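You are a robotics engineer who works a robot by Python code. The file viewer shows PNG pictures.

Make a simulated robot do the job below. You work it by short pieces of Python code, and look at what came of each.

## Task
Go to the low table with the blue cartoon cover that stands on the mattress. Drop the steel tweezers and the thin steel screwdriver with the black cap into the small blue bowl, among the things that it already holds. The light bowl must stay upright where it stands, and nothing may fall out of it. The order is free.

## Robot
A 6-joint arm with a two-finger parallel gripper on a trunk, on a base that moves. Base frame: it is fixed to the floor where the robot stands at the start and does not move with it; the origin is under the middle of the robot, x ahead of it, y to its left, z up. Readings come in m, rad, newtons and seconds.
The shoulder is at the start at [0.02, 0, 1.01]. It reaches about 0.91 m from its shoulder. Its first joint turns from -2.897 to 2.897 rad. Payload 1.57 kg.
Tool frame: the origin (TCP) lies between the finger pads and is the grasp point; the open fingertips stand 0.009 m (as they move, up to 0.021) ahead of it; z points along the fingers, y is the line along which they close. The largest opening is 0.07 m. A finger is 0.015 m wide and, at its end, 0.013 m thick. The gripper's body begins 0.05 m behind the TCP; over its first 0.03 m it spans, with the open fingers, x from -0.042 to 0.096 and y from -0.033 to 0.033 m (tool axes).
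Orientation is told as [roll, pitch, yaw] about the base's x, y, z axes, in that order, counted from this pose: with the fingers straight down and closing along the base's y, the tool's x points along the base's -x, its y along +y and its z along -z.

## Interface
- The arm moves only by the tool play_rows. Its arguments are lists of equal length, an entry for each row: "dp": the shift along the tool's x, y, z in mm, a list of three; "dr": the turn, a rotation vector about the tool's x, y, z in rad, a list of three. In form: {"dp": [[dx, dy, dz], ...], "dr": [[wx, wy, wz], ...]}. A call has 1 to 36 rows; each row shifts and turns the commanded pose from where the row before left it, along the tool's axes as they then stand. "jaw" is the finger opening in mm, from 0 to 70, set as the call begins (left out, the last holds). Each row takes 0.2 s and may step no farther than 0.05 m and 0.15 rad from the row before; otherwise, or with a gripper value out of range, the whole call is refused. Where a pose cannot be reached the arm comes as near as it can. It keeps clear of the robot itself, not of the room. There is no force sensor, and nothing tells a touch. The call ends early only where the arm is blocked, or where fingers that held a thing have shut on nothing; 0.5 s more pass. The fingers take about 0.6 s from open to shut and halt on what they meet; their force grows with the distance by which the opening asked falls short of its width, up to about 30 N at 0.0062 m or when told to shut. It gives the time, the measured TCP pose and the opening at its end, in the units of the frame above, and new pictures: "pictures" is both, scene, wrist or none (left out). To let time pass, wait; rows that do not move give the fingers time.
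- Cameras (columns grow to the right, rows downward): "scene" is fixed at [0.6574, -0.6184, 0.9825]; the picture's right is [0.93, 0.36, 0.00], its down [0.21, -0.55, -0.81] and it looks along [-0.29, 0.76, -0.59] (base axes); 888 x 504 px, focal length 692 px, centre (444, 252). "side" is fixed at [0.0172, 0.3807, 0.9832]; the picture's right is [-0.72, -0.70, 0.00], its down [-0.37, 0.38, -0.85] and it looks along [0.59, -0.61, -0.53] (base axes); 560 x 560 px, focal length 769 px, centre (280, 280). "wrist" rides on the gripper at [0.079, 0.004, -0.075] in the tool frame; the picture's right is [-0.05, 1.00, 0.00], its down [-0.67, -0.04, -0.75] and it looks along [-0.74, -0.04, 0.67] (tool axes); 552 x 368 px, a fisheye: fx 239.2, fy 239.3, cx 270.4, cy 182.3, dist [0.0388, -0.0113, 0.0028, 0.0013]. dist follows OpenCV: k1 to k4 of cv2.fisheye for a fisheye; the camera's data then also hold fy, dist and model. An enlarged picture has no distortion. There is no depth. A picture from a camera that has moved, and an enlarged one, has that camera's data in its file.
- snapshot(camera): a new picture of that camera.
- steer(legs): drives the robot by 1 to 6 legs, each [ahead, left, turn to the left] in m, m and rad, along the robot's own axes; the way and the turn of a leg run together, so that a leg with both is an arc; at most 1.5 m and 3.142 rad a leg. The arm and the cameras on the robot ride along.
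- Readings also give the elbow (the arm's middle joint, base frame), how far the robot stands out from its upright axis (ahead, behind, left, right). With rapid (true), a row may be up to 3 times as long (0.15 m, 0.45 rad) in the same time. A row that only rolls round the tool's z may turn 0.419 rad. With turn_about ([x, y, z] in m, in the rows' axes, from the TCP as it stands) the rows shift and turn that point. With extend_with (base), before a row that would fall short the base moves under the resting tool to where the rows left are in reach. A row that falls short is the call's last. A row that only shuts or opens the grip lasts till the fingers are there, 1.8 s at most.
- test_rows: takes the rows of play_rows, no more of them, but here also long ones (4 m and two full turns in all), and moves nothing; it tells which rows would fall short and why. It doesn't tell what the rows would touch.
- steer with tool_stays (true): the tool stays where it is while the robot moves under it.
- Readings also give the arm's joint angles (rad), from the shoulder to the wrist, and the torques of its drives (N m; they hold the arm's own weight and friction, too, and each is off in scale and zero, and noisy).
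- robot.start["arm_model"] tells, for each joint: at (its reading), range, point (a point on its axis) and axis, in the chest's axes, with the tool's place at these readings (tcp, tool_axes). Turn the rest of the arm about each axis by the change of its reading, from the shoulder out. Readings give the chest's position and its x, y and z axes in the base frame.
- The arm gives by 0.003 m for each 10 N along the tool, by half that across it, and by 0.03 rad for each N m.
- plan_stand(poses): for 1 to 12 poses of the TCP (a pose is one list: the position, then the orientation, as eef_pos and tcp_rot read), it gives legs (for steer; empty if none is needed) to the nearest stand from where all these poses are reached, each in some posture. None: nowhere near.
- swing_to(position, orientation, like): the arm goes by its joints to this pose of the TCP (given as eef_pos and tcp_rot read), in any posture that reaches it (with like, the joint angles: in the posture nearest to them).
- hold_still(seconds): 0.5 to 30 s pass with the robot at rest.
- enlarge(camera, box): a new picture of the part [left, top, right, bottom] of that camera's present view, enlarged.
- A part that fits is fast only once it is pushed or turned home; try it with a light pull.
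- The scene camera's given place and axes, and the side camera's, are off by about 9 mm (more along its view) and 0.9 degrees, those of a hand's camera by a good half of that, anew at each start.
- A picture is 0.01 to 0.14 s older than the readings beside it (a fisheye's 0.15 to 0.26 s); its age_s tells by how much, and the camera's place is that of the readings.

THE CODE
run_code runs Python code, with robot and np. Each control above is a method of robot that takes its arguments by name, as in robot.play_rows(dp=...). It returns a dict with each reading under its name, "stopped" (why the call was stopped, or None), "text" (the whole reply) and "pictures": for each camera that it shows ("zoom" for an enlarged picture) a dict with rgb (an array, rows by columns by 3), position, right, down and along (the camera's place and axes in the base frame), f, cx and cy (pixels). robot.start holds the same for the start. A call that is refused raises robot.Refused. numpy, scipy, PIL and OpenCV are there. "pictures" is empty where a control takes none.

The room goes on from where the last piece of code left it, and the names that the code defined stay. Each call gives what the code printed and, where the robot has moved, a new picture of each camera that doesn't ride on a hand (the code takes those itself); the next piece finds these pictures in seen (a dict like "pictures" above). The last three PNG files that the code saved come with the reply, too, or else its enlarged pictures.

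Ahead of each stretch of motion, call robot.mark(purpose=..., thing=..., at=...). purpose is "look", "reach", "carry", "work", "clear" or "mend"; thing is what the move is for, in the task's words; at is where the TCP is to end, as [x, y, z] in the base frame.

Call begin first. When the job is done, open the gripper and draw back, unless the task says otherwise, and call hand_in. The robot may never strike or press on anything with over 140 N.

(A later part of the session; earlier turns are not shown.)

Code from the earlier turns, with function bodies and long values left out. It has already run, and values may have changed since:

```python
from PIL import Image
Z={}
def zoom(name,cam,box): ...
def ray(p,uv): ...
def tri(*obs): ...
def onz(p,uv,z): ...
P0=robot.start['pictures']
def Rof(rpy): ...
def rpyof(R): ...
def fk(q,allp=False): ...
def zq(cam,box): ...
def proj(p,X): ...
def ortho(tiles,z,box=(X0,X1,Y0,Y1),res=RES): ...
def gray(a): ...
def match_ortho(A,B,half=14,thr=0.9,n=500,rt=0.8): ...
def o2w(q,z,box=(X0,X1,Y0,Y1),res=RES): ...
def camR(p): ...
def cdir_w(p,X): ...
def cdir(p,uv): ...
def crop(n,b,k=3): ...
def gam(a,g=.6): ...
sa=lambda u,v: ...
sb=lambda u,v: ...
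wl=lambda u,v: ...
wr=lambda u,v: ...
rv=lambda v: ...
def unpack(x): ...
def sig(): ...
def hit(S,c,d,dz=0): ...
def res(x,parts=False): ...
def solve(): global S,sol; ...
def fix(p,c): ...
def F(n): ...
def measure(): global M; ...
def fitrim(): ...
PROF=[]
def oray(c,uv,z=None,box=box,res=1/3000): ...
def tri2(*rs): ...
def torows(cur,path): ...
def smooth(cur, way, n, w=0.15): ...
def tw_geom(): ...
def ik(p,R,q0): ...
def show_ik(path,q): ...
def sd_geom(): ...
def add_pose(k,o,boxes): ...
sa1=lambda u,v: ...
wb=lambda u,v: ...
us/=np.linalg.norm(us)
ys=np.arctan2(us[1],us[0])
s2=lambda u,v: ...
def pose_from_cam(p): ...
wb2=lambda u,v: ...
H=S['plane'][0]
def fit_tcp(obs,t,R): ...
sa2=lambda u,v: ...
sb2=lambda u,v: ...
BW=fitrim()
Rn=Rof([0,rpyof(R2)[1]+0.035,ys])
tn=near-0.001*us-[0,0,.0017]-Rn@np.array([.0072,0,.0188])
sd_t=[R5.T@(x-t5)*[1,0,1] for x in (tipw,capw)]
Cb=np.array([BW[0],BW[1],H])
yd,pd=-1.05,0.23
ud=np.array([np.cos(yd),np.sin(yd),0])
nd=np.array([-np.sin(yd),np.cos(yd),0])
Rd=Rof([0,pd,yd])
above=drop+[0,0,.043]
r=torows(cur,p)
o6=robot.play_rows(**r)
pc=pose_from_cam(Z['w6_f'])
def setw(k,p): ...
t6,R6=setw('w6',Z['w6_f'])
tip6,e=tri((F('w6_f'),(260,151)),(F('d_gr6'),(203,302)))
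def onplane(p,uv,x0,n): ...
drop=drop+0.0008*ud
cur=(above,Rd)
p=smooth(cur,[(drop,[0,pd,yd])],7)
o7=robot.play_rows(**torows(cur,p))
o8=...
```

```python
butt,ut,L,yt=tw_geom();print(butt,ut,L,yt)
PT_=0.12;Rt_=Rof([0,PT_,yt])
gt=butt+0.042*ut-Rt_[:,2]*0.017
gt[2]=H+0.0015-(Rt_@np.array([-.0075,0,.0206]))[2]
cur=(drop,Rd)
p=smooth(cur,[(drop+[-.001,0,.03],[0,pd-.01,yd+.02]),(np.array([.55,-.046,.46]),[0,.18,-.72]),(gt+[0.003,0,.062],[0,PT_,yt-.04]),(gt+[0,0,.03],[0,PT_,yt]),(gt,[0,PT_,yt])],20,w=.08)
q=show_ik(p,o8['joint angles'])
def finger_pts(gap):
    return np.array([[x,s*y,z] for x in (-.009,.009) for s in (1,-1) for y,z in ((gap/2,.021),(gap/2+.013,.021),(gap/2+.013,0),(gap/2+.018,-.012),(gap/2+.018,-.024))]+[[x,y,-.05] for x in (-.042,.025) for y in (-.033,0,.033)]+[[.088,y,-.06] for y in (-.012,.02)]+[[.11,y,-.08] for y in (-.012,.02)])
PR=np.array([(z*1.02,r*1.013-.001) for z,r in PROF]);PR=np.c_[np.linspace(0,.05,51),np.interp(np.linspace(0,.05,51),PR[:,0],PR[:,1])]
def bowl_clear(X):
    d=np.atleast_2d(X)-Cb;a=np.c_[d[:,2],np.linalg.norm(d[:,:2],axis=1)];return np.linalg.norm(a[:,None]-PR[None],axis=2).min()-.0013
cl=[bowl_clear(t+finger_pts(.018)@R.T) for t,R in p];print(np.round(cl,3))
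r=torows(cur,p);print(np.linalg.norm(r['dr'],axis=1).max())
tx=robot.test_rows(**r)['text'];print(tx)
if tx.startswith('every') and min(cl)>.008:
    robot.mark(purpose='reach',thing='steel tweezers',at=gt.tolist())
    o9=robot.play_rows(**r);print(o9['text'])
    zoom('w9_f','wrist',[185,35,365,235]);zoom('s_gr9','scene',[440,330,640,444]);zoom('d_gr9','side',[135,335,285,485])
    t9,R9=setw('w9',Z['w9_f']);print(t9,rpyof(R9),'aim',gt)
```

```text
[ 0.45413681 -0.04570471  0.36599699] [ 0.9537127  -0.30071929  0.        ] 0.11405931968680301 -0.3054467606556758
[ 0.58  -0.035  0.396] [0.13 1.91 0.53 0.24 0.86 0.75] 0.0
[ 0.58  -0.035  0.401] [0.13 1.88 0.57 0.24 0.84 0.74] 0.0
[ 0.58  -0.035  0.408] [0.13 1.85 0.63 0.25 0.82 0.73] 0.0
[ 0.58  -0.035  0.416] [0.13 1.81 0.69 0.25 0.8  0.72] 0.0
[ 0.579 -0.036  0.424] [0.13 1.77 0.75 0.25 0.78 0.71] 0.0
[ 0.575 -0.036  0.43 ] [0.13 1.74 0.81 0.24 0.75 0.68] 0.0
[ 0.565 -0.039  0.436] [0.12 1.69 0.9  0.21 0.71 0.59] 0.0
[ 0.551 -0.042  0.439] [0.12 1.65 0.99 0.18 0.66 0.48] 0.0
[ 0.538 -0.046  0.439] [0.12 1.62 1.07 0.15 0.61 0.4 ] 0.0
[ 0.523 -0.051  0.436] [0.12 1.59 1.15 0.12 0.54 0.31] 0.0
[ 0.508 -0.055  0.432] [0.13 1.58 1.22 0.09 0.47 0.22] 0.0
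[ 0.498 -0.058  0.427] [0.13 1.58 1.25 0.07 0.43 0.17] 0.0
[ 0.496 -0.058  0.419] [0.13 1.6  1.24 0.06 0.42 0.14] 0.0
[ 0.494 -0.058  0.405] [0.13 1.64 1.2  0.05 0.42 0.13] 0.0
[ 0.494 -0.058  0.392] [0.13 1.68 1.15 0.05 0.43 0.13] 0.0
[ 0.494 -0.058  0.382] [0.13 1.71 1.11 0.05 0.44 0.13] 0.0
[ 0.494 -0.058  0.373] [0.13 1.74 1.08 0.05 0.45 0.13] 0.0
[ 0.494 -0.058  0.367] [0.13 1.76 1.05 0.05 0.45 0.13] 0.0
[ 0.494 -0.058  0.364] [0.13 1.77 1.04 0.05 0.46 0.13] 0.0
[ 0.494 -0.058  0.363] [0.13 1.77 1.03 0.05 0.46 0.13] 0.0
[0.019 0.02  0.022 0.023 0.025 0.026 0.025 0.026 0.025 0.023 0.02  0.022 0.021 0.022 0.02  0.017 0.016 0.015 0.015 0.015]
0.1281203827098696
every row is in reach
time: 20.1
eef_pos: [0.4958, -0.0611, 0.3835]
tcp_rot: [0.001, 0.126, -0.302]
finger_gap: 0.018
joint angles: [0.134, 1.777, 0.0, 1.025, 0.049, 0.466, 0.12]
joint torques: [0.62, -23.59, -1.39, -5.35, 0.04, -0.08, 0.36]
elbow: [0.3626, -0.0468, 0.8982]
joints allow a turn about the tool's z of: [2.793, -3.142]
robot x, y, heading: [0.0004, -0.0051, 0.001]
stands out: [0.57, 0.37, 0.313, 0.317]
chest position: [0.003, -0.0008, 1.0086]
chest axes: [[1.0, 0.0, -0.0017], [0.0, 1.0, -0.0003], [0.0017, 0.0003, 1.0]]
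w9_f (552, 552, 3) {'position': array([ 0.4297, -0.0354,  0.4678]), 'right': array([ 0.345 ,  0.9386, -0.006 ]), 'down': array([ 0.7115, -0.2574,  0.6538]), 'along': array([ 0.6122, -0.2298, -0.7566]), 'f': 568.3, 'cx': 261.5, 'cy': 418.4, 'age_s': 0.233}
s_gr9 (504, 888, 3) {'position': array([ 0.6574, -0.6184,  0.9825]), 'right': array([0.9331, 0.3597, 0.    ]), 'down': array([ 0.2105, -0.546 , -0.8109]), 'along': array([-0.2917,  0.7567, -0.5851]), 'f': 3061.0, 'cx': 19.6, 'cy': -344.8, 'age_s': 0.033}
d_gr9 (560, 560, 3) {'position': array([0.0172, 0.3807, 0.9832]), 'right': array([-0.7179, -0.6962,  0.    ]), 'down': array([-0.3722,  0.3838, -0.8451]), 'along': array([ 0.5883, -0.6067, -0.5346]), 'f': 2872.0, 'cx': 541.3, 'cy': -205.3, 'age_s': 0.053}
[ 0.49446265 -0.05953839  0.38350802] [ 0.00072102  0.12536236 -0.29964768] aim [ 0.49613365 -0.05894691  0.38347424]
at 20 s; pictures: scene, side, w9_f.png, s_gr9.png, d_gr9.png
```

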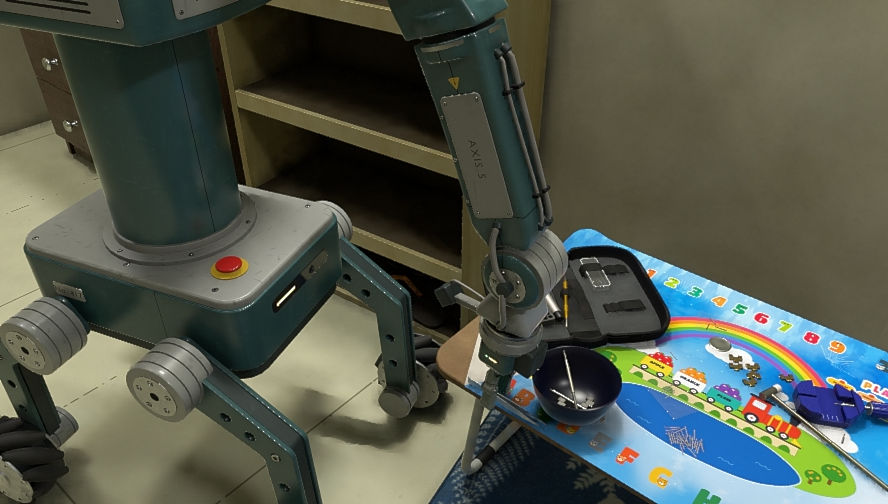

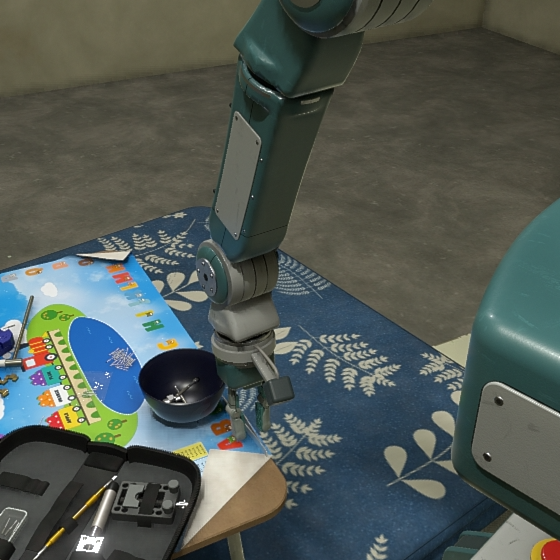

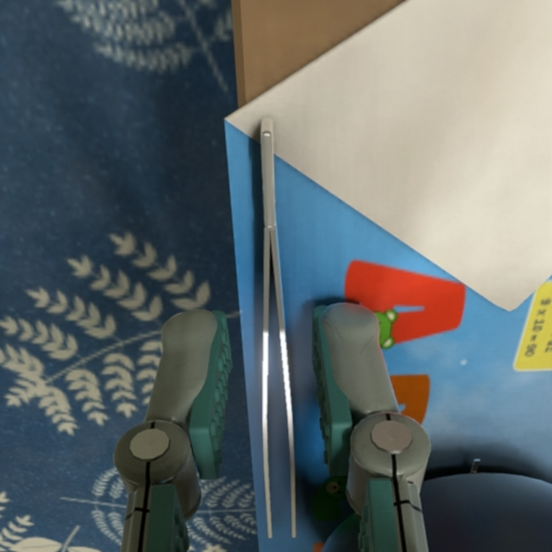

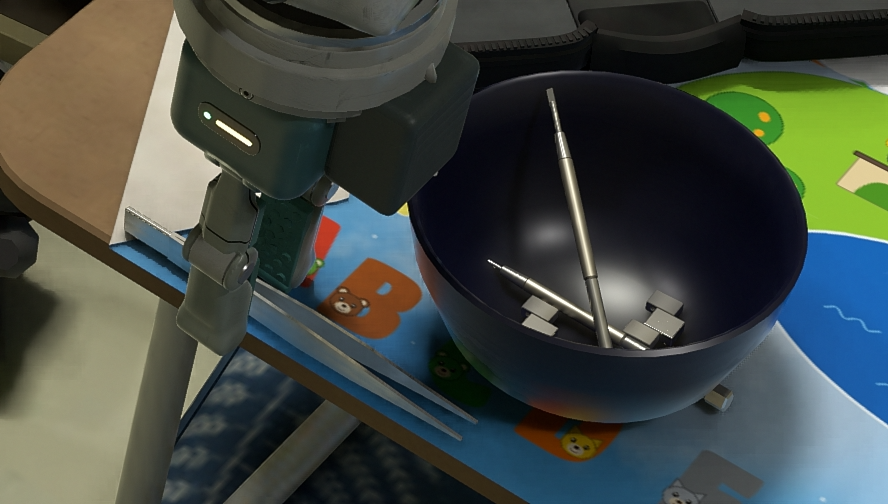

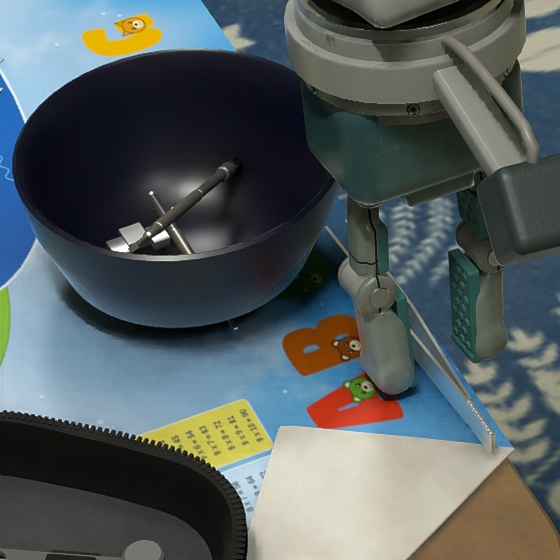

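```python
o10=robot.play_rows(dp=[[0,0,0]],dr=[[0,0,0]],jaw=1.0);print(o10['text'][:230])
ring,e=tri((F('s_gr9'),(590,277)),(F('d_gr9'),(198,194)));print('ring',ring-Cb,e)
t8,R8=setw('w8',Z['w8_f'])
tipb,e=tri((F('s_gr9'),(550,90)),(F('w8_f'),(265,140)));print('tip',tipb-Cb,e)
v=(ring-tipb)/np.linalg.norm(ring-tipb);capb=tipb+.088*v;print('cap',capb-Cb,proj(F('d_gr9'),capb))
zoom('w10_f','wrist',[185,35,365,235]);zoom('s_gr10','scene',[440,340,616,440]);zoom('d_gr10','side',[190,375,290,475])
t10,R10=setw('w10',Z['w10_f']);print(t10,rpyof(R10))
```

```text
time: 20.6
eef_pos: [0.4963, -0.061, 0.384]
tcp_rot: [0.001, 0.13, -0.299]
finger_gap: 0.0032
joint angles: [0.134, 1.775, 0.0, 1.023, 0.047, 0.469, 0.122]
joint torques: [0.4, -22.83, -1.38, -5.56, 0.01, 0.02, 0.4]
elbow: [0.3623
ring [-0.00038397 -0.00541564  0.02865724] [np.float64(1.4191558711583636e-05), np.float64(1.4191558711610514e-05)]
tip [-0.02517268  0.03924551  0.04828122] [np.float64(0.00042528908678042283), np.float64(0.00042528908678050555)]
cap [ 0.01469274 -0.03257893  0.01672177] [235.00269433 162.51242301]
w10_f (552, 552, 3) {'position': array([ 0.4302, -0.0352,  0.4683]), 'right': array([ 0.3451,  0.9386, -0.0066]), 'down': array([ 0.7121, -0.2572,  0.6532]), 'along': array([ 0.6114, -0.2301, -0.7571]), 'f': 568.3, 'cx': 261.5, 'cy': 418.4, 'age_s': 0.249}
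s_gr10 (504, 888, 3) {'position': array([ 0.6574, -0.6184,  0.9825]), 'right': array([0.9331, 0.3597, 0.    ]), 'down': array([ 0.2105, -0.546 , -0.8109]), 'along': array([-0.2917,  0.7567, -0.5851]), 'f': 3489.5, 'cx': 20.6, 'cy': -443.5, 'age_s': 0.049}
d_gr10 (560, 560, 3) {'position': array([0.0172, 0.3807, 0.9832]), 'right': array([-0.7179, -0.6962,  0.    ]), 'down': array([-0.3722,  0.3838, -0.8451]), 'along': array([ 0.5883, -0.6067, -0.5346]), 'f': 4308.0, 'cx': 504.0, 'cy': -532.0, 'age_s': 0.036}
[ 0.49487899 -0.05937118  0.38395321] [ 0.00011906  0.1261915  -0.2998055 ]
at 21 s; pictures: scene, side, w10_f.png, s_gr10.png, d_gr10.png
```

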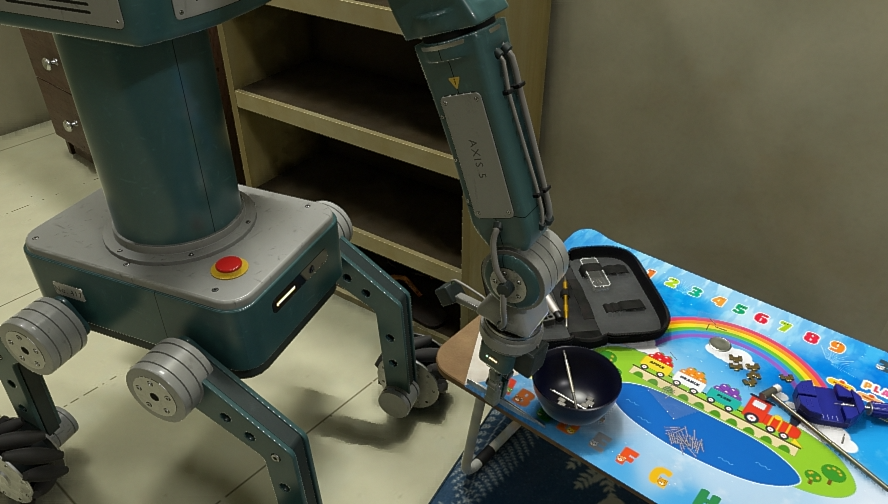

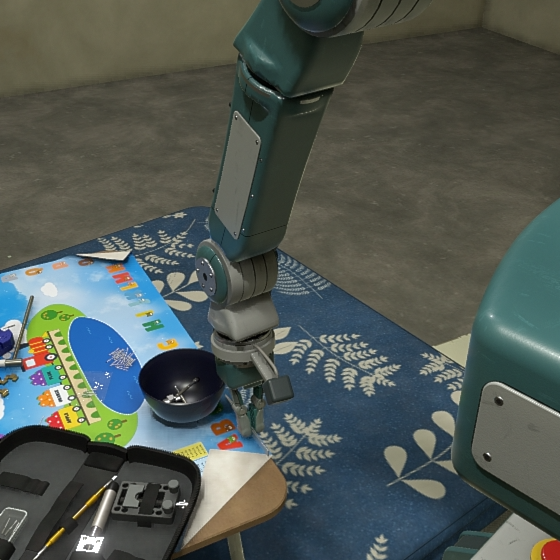

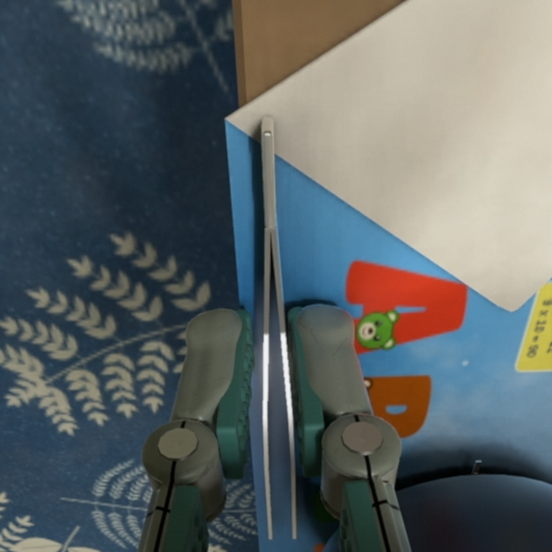

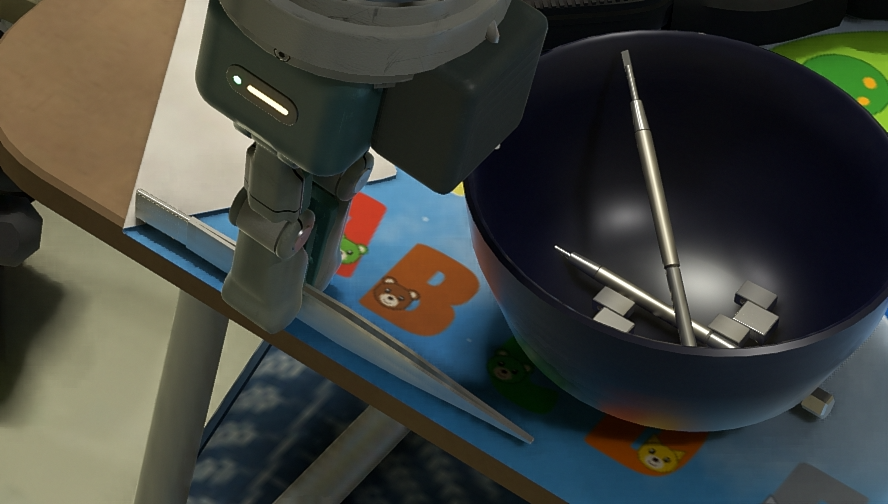

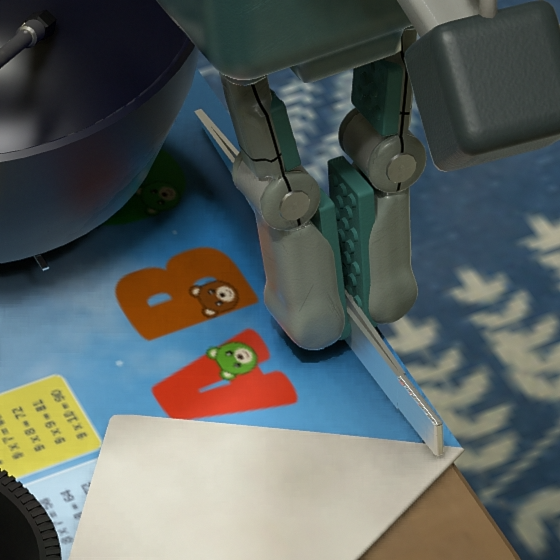

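```python
bt,e=tri((F('s_gr10'),(138,189)),(F('d_gr10'),(440,423)));tp,e2=tri((F('s_gr10'),(533,439)),(F('d_gr10'),(198,110)));print(bt,tp,e,e2)
obs=[('Kc',-1,-1,('scene',cdir(Z['s_gr10'],(301,236)))),('Kc',1,1,('side',cdir(Z['d_gr10'],(294,206)))),('Kc',1,-1,('side',cdir(Z['d_gr10'],(401,168))))]
Kc=S['Kc'].copy();S['Kc']=np.array([.009,.0123,-.0174]);t10=fit_tcp(obs,t10,R10);S['Kc']=Kc
uu=tp-bt;uu[2]=0;Lt=np.linalg.norm(uu);uu/=Lt
ax0=bt-[0,0,.0046]
TW=np.array([ax0+s*uu+[0,0,k*np.interp(s,[0,.06,Lt],[.0046,.0046,.0005])] for s in np.linspace(0,Lt,24) for k in (-1,1)]+[tp])
TWt=(TW-t10)@R10;print('butt low corner',TWt[0],'tip',TWt[-1])
pe=0.126-0.60;Re=Rof([0,pe,yd])
drop2=Cb-0.019*ud+0.010*nd+[0,0,.014]-Re@TWt[0];above2=drop2+[0,0,.05]
def seg_d(X,a,b):
    w=b-a;s=np.clip((X-a)@w/(w@w),0,1);return np.linalg.norm(X-a-s[:,None]*w,axis=1).min()
def fdense(gap): return np.array([[x,s*(gap/2+y),z] for x in np.linspace(-.0078,.0078,5) for s in (1,-1) for y in np.linspace(0,.013,10) for z in np.linspace(-.01,.021,8)])
for gap in (.003,.014):
    X=drop2+np.vstack([fdense(gap),finger_pts(gap)])@Re.T;print(gap,'fingers-bowl',bowl_clear(X),'fingers-screwdriver',seg_d(X,tipb,capb)-.002)
X=drop2+TWt@Re.T;print('tweezers-bowl',bowl_clear(X),'tweezers-screwdriver',seg_d(X,tipb,capb)-.002,drop2)
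cur=(t10,R10);nt=np.array([-ut[1],ut[0],0]);y10=rpyof(R10)[2]
p=smooth(cur,[(t10+[0,0,.02]-.003*nt,[0,.126,y10-.08]),(t10+[.006,-.004,.06],[0,.06,-.6]),(np.array([.54,-.048,.473]),[0,-.18,-.92]),(above2,[0,pe,yd])],19,w=.1)
q=show_ik(p+[(drop2,Re)],o10['joint angles'])
print(np.round([bowl_clear(t+np.vstack([TWt,finger_pts(.003)])@R.T) for t,R in p],3))
print(np.round([(t+TWt@R.T)[:,2].min()-H for t,R in p],3))
r=torows(cur,p);print(np.linalg.norm(r['dr'],axis=1).max())
print(robot.test_rows(**torows(cur,p+[(drop2,Re)]))['text'])
```

```text
[ 0.45337607 -0.04710563  0.37095125] [ 0.56296872 -0.0802905   0.36435002] [np.float64(5.70841865581369e-05), np.float64(5.708418655814541e-05)] [np.float64(0.00012220286124208863), np.float64(0.00012220286124211654)]
tcp [ 0.49641762 -0.05938798  0.38473159] max res mm 0.35951441239391246
butt low corner [ 0.04150099 -0.00098055  0.02842947] tip [-0.07176623 -0.00031667  0.01144022]
0.003 fingers-bowl 0.014151005074444264 fingers-screwdriver 0.005078620119097042
0.014 fingers-bowl 0.00995159750523001 fingers-screwdriver 0.00595804336040328
tweezers-bowl 0.009212358859415234 tweezers-screwdriver 0.010982196186433178 [ 0.59482943 -0.03295647  0.41886273]
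[ 0.494 -0.059  0.365] [0.13 1.77 1.03 0.05 0.47 0.13] 0.0
[ 0.493 -0.059  0.369] [0.13 1.75 1.05 0.05 0.46 0.14] 0.0
[ 0.493 -0.06   0.375] [0.14 1.73 1.08 0.06 0.45 0.15] 0.0
[ 0.493 -0.061  0.383] [0.14 1.71 1.11 0.07 0.45 0.17] 0.0
[ 0.494 -0.062  0.393] [0.14 1.67 1.16 0.08 0.43 0.21] 0.0
[ 0.496 -0.062  0.405] [0.14 1.63 1.21 0.09 0.4  0.25] 0.0
[ 0.499 -0.062  0.417] [0.14 1.59 1.26 0.09 0.36 0.33] 0.0
[ 0.503 -0.063  0.427] [0.14 1.56 1.31 0.07 0.31 0.43] 0.0
[ 0.512 -0.06   0.437] [ 0.12  1.53  1.35 -0.01  0.26  0.61] 0.0
[ 0.523 -0.057  0.446] [ 0.09  1.51  1.37 -0.22  0.22  0.94] 0.0
[ 0.535 -0.053  0.451] [ 0.06  1.5   1.37 -0.54  0.21  1.35] 0.0
[ 0.547 -0.05   0.452] [ 0.03  1.51  1.35 -0.81  0.23  1.69] 0.0
[ 0.558 -0.048  0.453] [-0.    1.52  1.32 -0.98  0.27  1.93] 0.0
[ 0.57  -0.046  0.453] [-0.03  1.54  1.28 -1.08  0.32  2.07] 0.0
[ 0.579 -0.044  0.452] [-0.05  1.56  1.24 -1.13  0.36  2.15] 0.0
[ 0.588 -0.043  0.452] [-0.06  1.58  1.2  -1.16  0.4   2.2 ] 0.0
[ 0.594 -0.042  0.451] [-0.07  1.6   1.16 -1.18  0.43  2.23] 0.0
[ 0.598 -0.041  0.45 ] [-0.08  1.61  1.14 -1.19  0.45  2.24] 0.0
[ 0.6   -0.041  0.45 ] [-0.08  1.61  1.14 -1.2   0.46  2.24] 0.0
[ 0.6   -0.041  0.4  ] [-0.08  1.78  0.93 -1.12  0.48  2.16] 0.0
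[0.012 0.012 0.012 0.012 0.012 0.013 0.019 0.022 0.026 0.034 0.033 0.027 0.023 0.024 0.027 0.03  0.031 0.032 0.031]
[0.002 0.006 0.012 0.02  0.03  0.042 0.053 0.061 0.069 0.075 0.077 0.076 0.074 0.072 0.069 0.067 0.066 0.064 0.064]
0.1130101645630787
every row is in reach
at 21 s; pictures: scene, side
```

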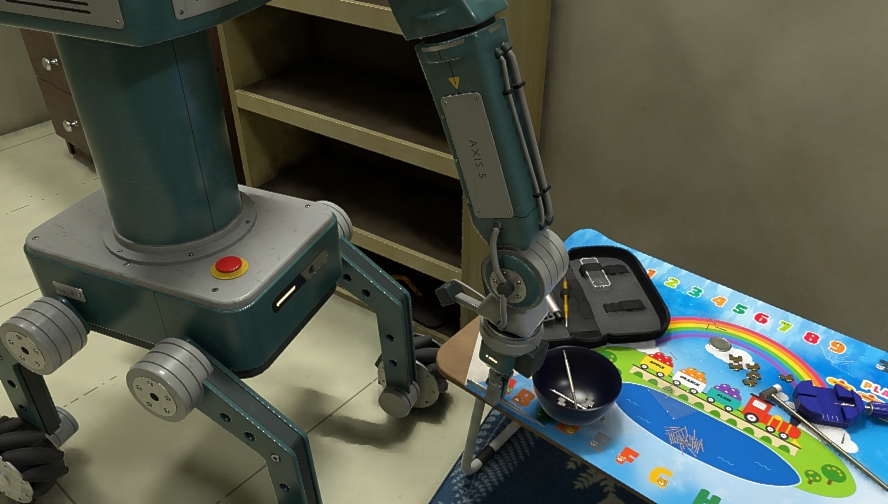

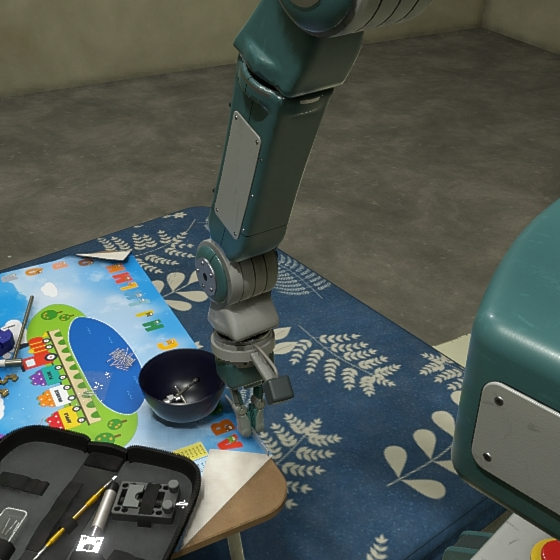

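```python
p=smooth(cur,[(t10+[0,0,.02]-.003*nt,[0,.126,y10-.08]),(t10+[.006,-.004,.06],[0,.06,-.6]),(np.array([.54,-.048,.473]),[0,-.16,-.92]),(above2,[0,pe,yd])],22,w=.1)
robot.mark(purpose='carry',thing='steel tweezers',at=drop2.tolist())
o11=robot.play_rows(**torows(cur,p));print(o11['text'])
zoom('w11_f','wrist',[150,20,400,270]);zoom('s_gr11','scene',[470,305,690,430]);zoom('d_gr11','side',[110,290,250,430])
t11,R11=setw('w11',Z['w11_f']);print(t11,rpyof(R11),'aim',above2,pe,yd)
for n in ('s_gr11','d_gr11','w11_f'): print(n,proj(F(n),above2+TWt[[0,1,-1]]@Re.T).round())
```

```text
time: 25.3
eef_pos: [0.5949, -0.0345, 0.4685]
tcp_rot: [0.003, -0.472, -1.048]
finger_gap: 0.0032
joint angles: [-0.079, 1.613, 0.0, 1.138, -1.208, 0.456, 2.251]
joint torques: [0.29, -24.68, -1.42, -6.26, -0.28, 0.22, 0.43]
elbow: [0.3817, 0.0291, 0.9546]
joints allow a turn about the tool's z of: [0.698, -5.236]
robot x, y, heading: [0.0004, -0.0051, 0.001]
stands out: [0.62, 0.37, 0.313, 0.317]
chest position: [0.0031, -0.0004, 1.0086]
chest axes: [[1.0, 0.0, -0.0018], [0.0, 1.0, -0.0008], [0.0018, 0.0008, 1.0]]
w11_f (552, 552, 3) {'position': array([0.5468, 0.0596, 0.4993]), 'right': array([0.889 , 0.4572, 0.0259]), 'down': array([ 0.0941, -0.2377,  0.9668]), 'along': array([ 0.4482, -0.857 , -0.2543]), 'f': 407.6, 'cx': 263.3, 'cy': 370.6, 'age_s': 0.247}
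s_gr11 (504, 888, 3) {'position': array([ 0.6574, -0.6184,  0.9825]), 'right': array([0.9331, 0.3597, 0.    ]), 'down': array([ 0.2105, -0.546 , -0.8109]), 'along': array([-0.2917,  0.7567, -0.5851]), 'f': 2791.6, 'cx': -104.4, 'cy': -213.7, 'age_s': 0.047}
d_gr11 (560, 560, 3) {'position': array([0.0172, 0.3807, 0.9832]), 'right': array([-0.7179, -0.6962,  0.    ]), 'down': array([-0.3722,  0.3838, -0.8451]), 'along': array([ 0.5883, -0.6067, -0.5346]), 'f': 3077.2, 'cx': 680.0, 'cy': -40.0, 'age_s': 0.034}
[ 0.59553998 -0.03302888  0.46886473] [ 0.00191062 -0.47632549 -1.04956562] aim [ 0.59482943 -0.03295647  0.46886273] -0.474 -1.05
s_gr11 [[450. 204.]
 [448. 173.]
 [592. 265.]]
d_gr11 [[233. 337.]
 [224. 328.]
 [332. -29.]]
w11_f [[256. 156.]
 [255. 166.]
 [275. 458.]]
at 25 s; pictures: scene, side, w11_f.png, s_gr11.png, d_gr11.png
```

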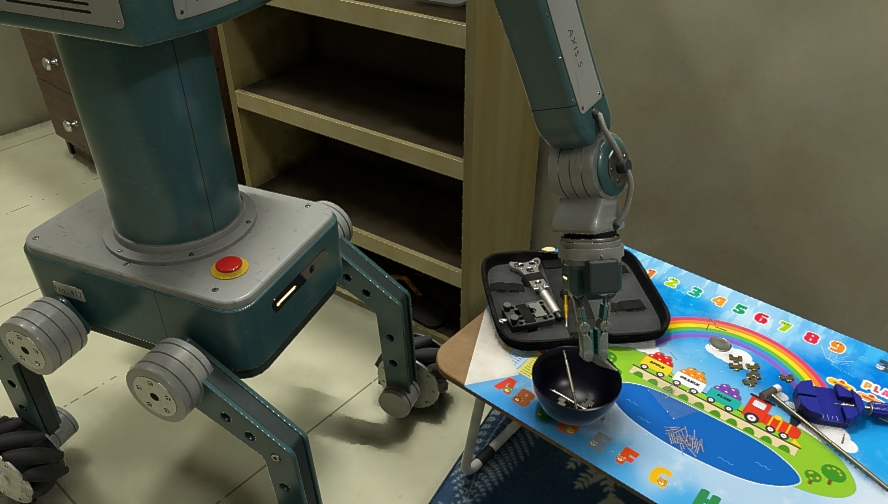

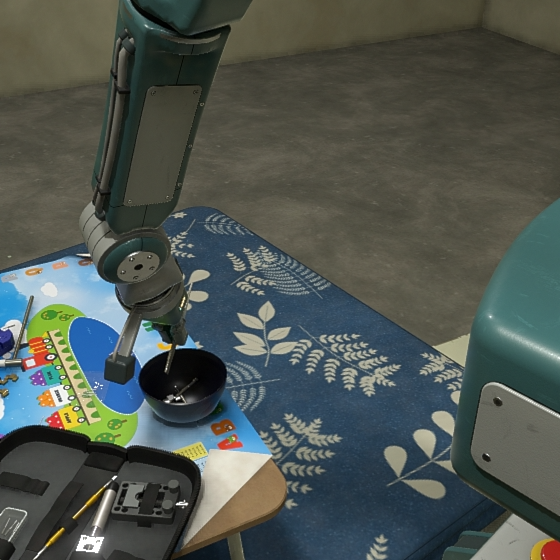

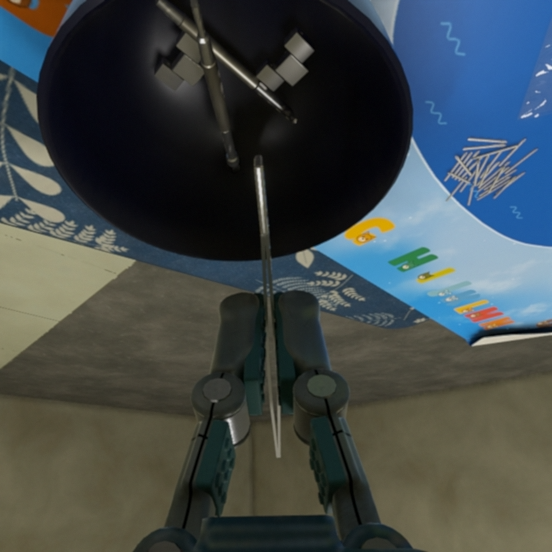

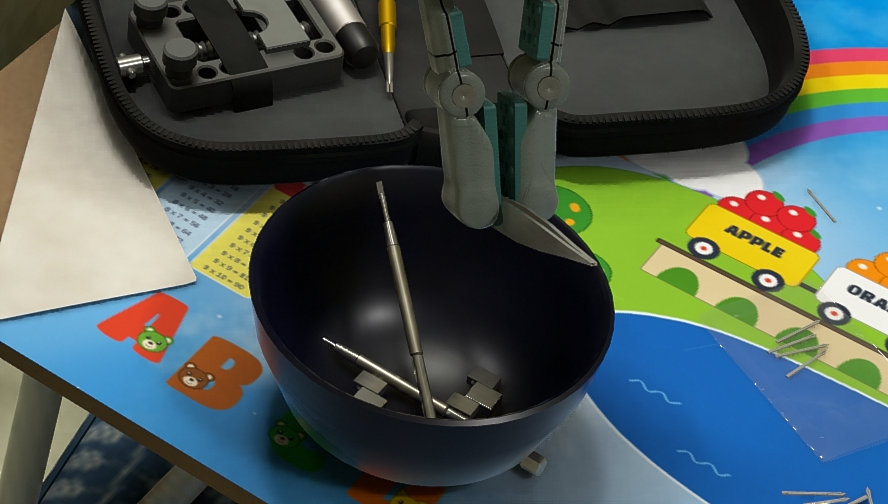

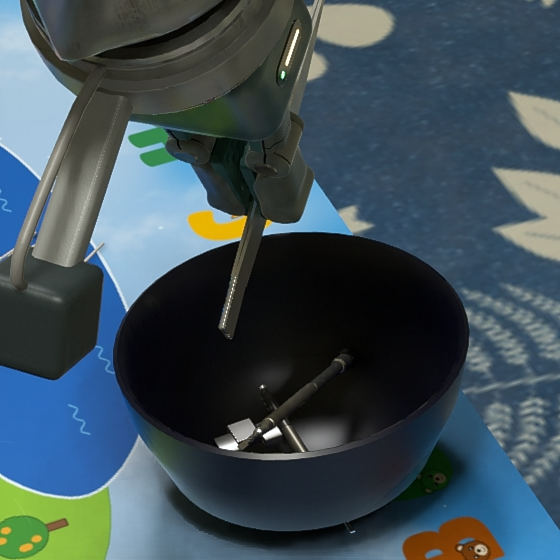

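```python
drop2=drop2-[0,0,.001]
cur=(above2,Re)
p=smooth(cur,[(drop2,[0,pe,yd])],7)
o12=robot.play_rows(**torows(cur,p));print(o12['text'][:120],o12['stopped'])
if o12['stopped'] is None:
    robot.mark(purpose='clear',thing='steel tweezers',at=drop2.tolist())
    o13=robot.play_rows(dp=[[0,0,0]],dr=[[0,0,0]],jaw=15);print(o13['text'][:120])
zoom('w13_f','wrist',[150,20,400,270]);zoom('s_gr13','scene',[470,315,690,440]);zoom('d_gr13','side',[120,310,250,440]);
```

```text
time: 27.0
eef_pos: [0.595, -0.0325, 0.4168]
tcp_rot: [0.001, -0.472, -1.048]
finger_gap: 0.0032
joint angles: [-0.079,  None
time: 27.6
eef_pos: [0.5947, -0.0324, 0.4172]
tcp_rot: [0.001, -0.472, -1.048]
finger_gap: 0.0151
joint angles: [-0.079,
w13_f (552, 552, 3) {'position': array([0.5461, 0.0599, 0.449 ]), 'right': array([0.8893, 0.4568, 0.0231]), 'down': array([ 0.0968, -0.2373,  0.9666]), 'along': array([ 0.447 , -0.8574, -0.2552]), 'f': 407.6, 'cx': 263.3, 'cy': 370.6, 'age_s': 0.246}
s_gr13 (504, 888, 3) {'position': array([ 0.6574, -0.6184,  0.9825]), 'right': array([0.9331, 0.3597, 0.    ]), 'down': array([ 0.2105, -0.546 , -0.8109]), 'along': array([-0.2917,  0.7567, -0.5851]), 'f': 2791.6, 'cx': -104.4, 'cy': -254.0, 'age_s': 0.046}
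d_gr13 (560, 560, 3) {'position': array([0.0172, 0.3807, 0.9832]), 'right': array([-0.7179, -0.6962,  0.    ]), 'down': array([-0.3722,  0.3838, -0.8451]), 'along': array([ 0.5883, -0.6067, -0.5346]), 'f': 3313.9, 'cx': 689.2, 'cy': -129.2, 'age_s': 0.033}
at 28 s; pictures: scene, side, w13_f.png, s_gr13.png, d_gr13.png
```

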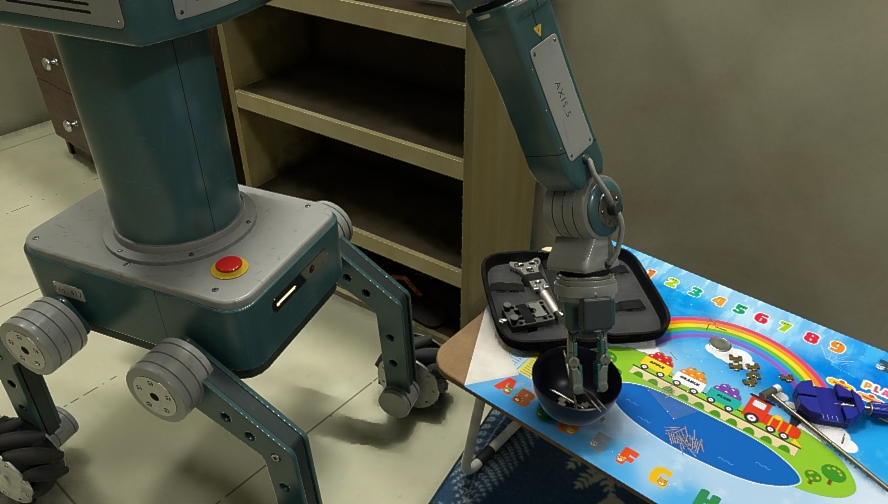

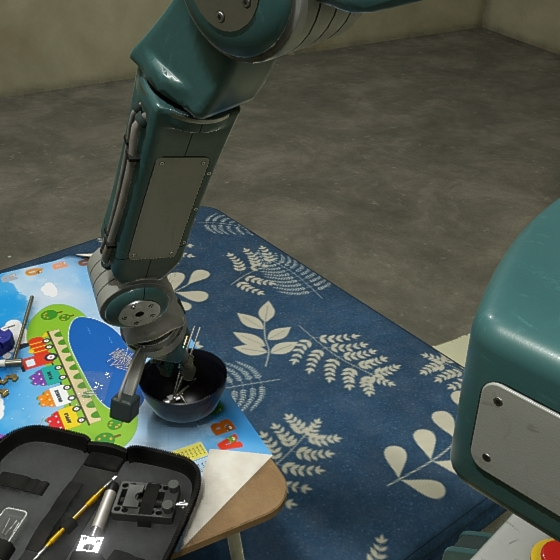

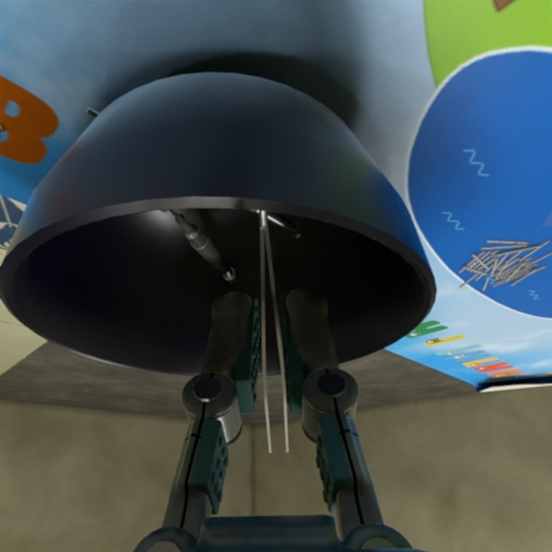

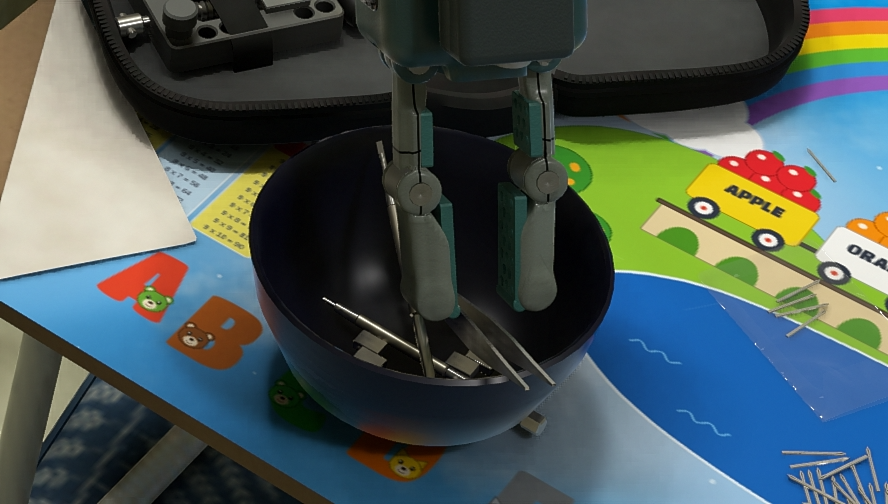

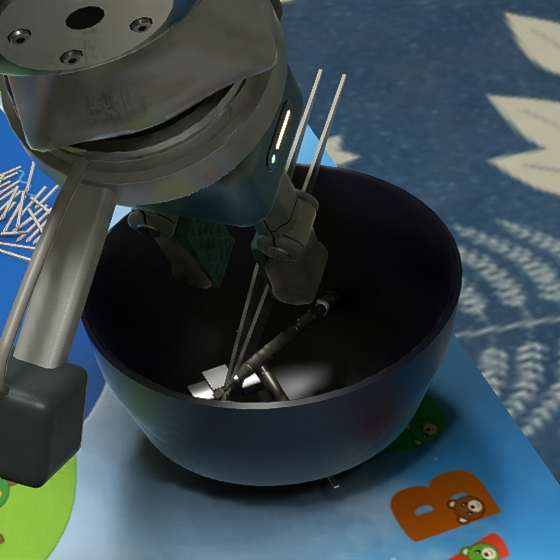

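```python
mid=drop2-Re[:,2]*0.06;end=mid+np.array([-.02,.02,.10])
pa=smooth((drop2,Re),[(mid,[0,pe,yd])],5)
pb=smooth(pa[-1],[(end,[0,-.3,yd])],7)
show_ik([pa[-1]]+pb,o13['joint angles'])
tx=robot.test_rows(**torows((drop2,Re),pa+pb))['text'];print(tx)
if tx.startswith('every'):
    robot.mark(purpose='clear',thing='steel tweezers',at=end.tolist())
    o14=robot.play_rows(**torows((drop2,Re),pa))
    o15=robot.play_rows(**torows(pa[-1],pb),jaw=70);print(o14['stopped'],o15['text'][:120])
zoom('w15_f','wrist',[190,0,350,110]);zoom('s_end','scene',[490,335,666,435]);zoom('d_end','side',[125,315,240,430]);
```

```text
[ 0.586 -0.018  0.453] [-0.13  1.59  1.2  -1.23  0.46  2.34] 0.0
[ 0.585 -0.016  0.457] [-0.13  1.57  1.22 -1.23  0.46  2.33] 0.0
[ 0.582 -0.013  0.471] [-0.13  1.53  1.27 -1.2   0.44  2.31] 0.0
[ 0.578 -0.009  0.491] [-0.13  1.46  1.34 -1.15  0.41  2.26] 0.0
[ 0.573 -0.004  0.513] [-0.12  1.39  1.41 -1.07  0.39  2.19] 0.0
[0.568 0.001 0.533] [-0.12  1.33  1.47 -0.99  0.37  2.1 ] 0.0
[0.565 0.004 0.546] [-0.12  1.29  1.5  -0.92  0.36  2.04] 0.0
[0.564 0.005 0.551] [-0.12  1.28  1.52 -0.89  0.36  2.01] 0.0
every row is in reach
None time: 30.9
eef_pos: [0.5619, 0.0108, 0.5706]
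tcp_rot: [0.004, -0.301, -1.051]
finger_gap: 0.0702
joint angles: [-0.115, 
w15_f (552, 552, 3) {'position': array([0.5164, 0.0974, 0.6207]), 'right': array([0.8908, 0.454 , 0.0209]), 'down': array([ 0.1728, -0.3809,  0.9084]), 'along': array([ 0.4203, -0.8055, -0.4177]), 'f': 647.8, 'cx': 277.4, 'cy': 690.8, 'age_s': 0.245}
s_end (504, 888, 3) {'position': array([ 0.6574, -0.6184,  0.9825]), 'right': array([0.9331, 0.3597, 0.    ]), 'down': array([ 0.2105, -0.546 , -0.8109]), 'along': array([-0.2917,  0.7567, -0.5851]), 'f': 3489.5, 'cx': -231.4, 'cy': -418.3, 'age_s': 0.044}
d_end (560, 560, 3) {'position': array([0.0172, 0.3807, 0.9832]), 'right': array([-0.7179, -0.6962,  0.    ]), 'down': array([-0.3722,  0.3838, -0.8451]), 'along': array([ 0.5883, -0.6067, -0.5346]), 'f': 3746.1, 'cx': 754.8, 'cy': -170.4, 'age_s': 0.032}
at 31 s; pictures: scene, side, w15_f.png, s_end.png, d_end.png
```

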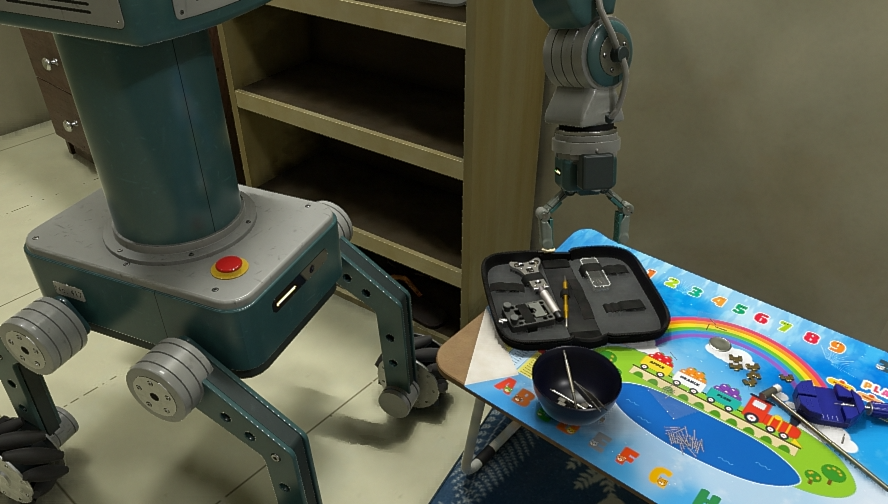

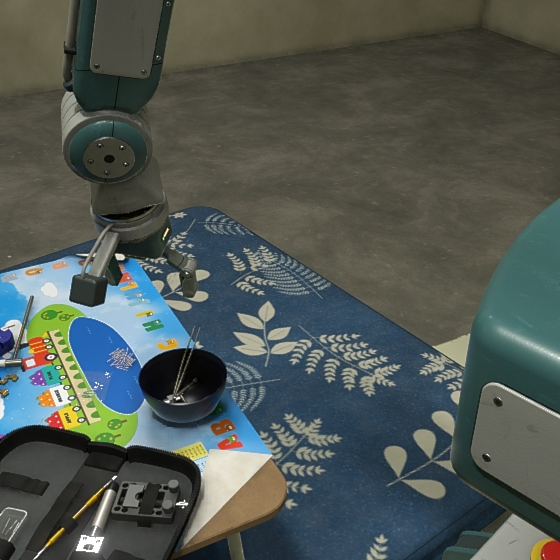

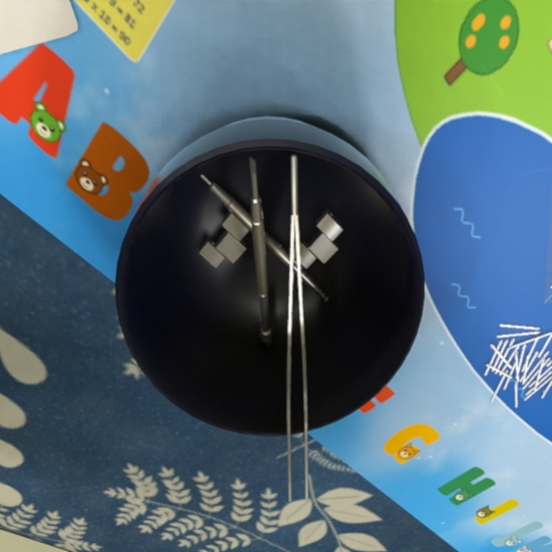

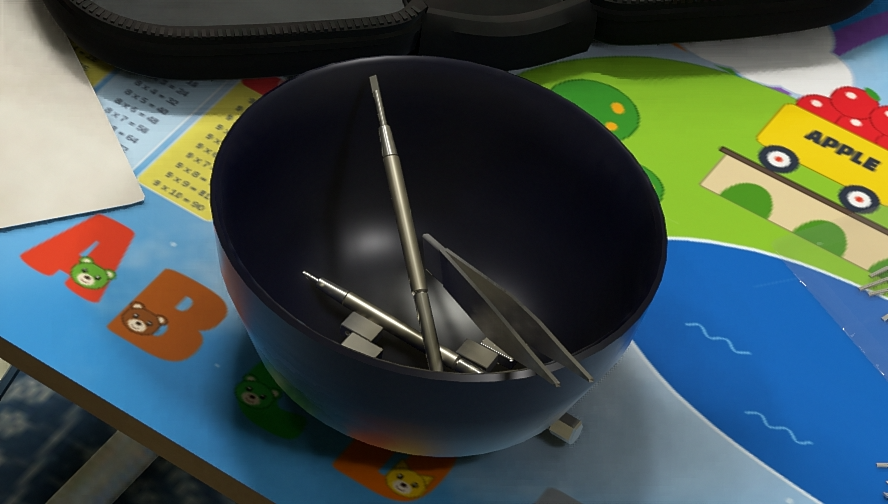

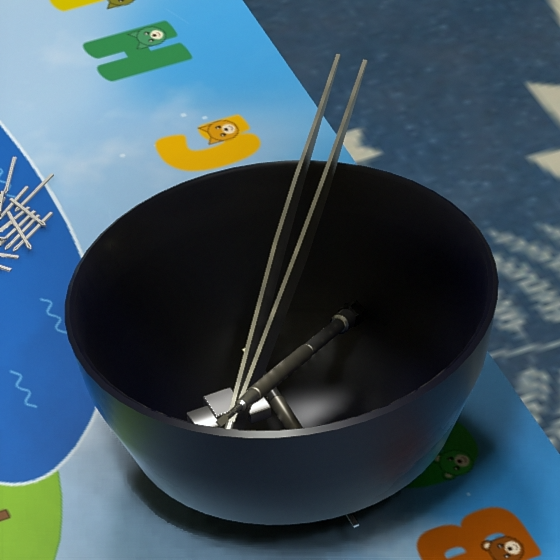

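```python
setw('w15',Z['w15_f'])
a=tri((F('s_gr13'),(553,384)),(F('d_gr13'),(320,70)))[0];b=tri((F('s_end'),(591,380)),(F('d_end'),(337,55)))[0]
bu=tri((F('s_end'),(427,235)),(F('w15_f'),(294,158)))[0]
print('tip at release',a-Cb,'now',b-Cb,'butt top',bu-Cb,'middle',(b+bu)/2-Cb)
Image.fromarray(np.clip(np.abs(Z['s_end']['rgb'].astype(int)-Z['s_bowl']['rgb'])*3,0,255).astype(np.uint8)).save('a.png')
Image.fromarray(np.clip(np.abs(seen['scene']['rgb'].astype(int)-P0['scene']['rgb'])*3,0,255).astype(np.uint8)).save('b.png')
```

```text
tip at release [ 0.04439618 -0.05545886  0.06906041] now [ 0.04456805 -0.05545795  0.06889566] butt top [-0.00512846  0.02947214  0.01195637] middle [ 0.0197198  -0.01299291  0.04042602]
at 31 s; pictures: a.png, b.png
```

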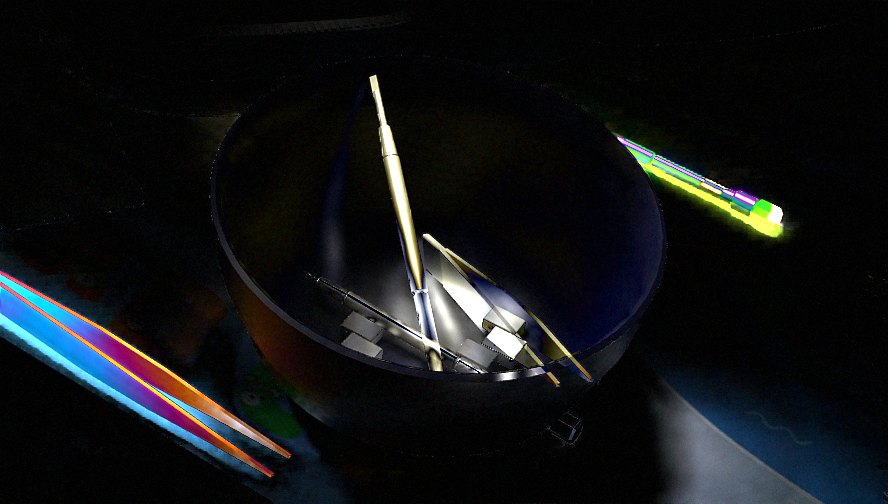

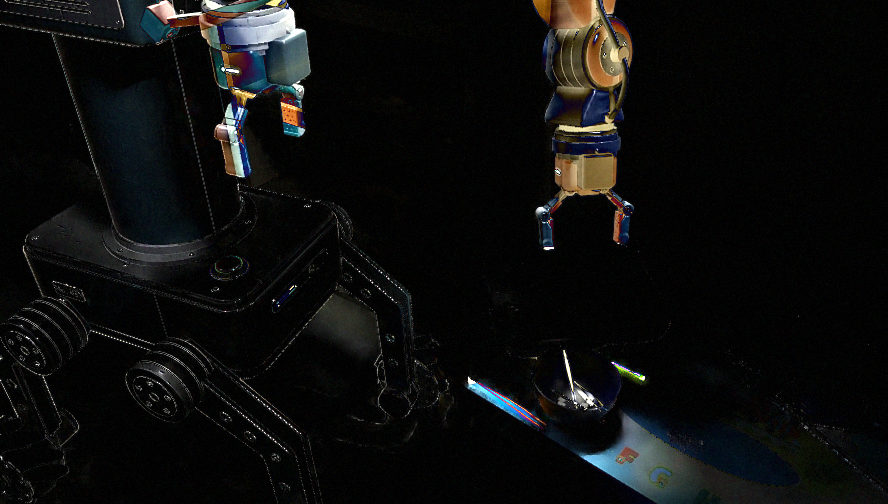

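Request:
hand_in()

```text
Handed in.
```

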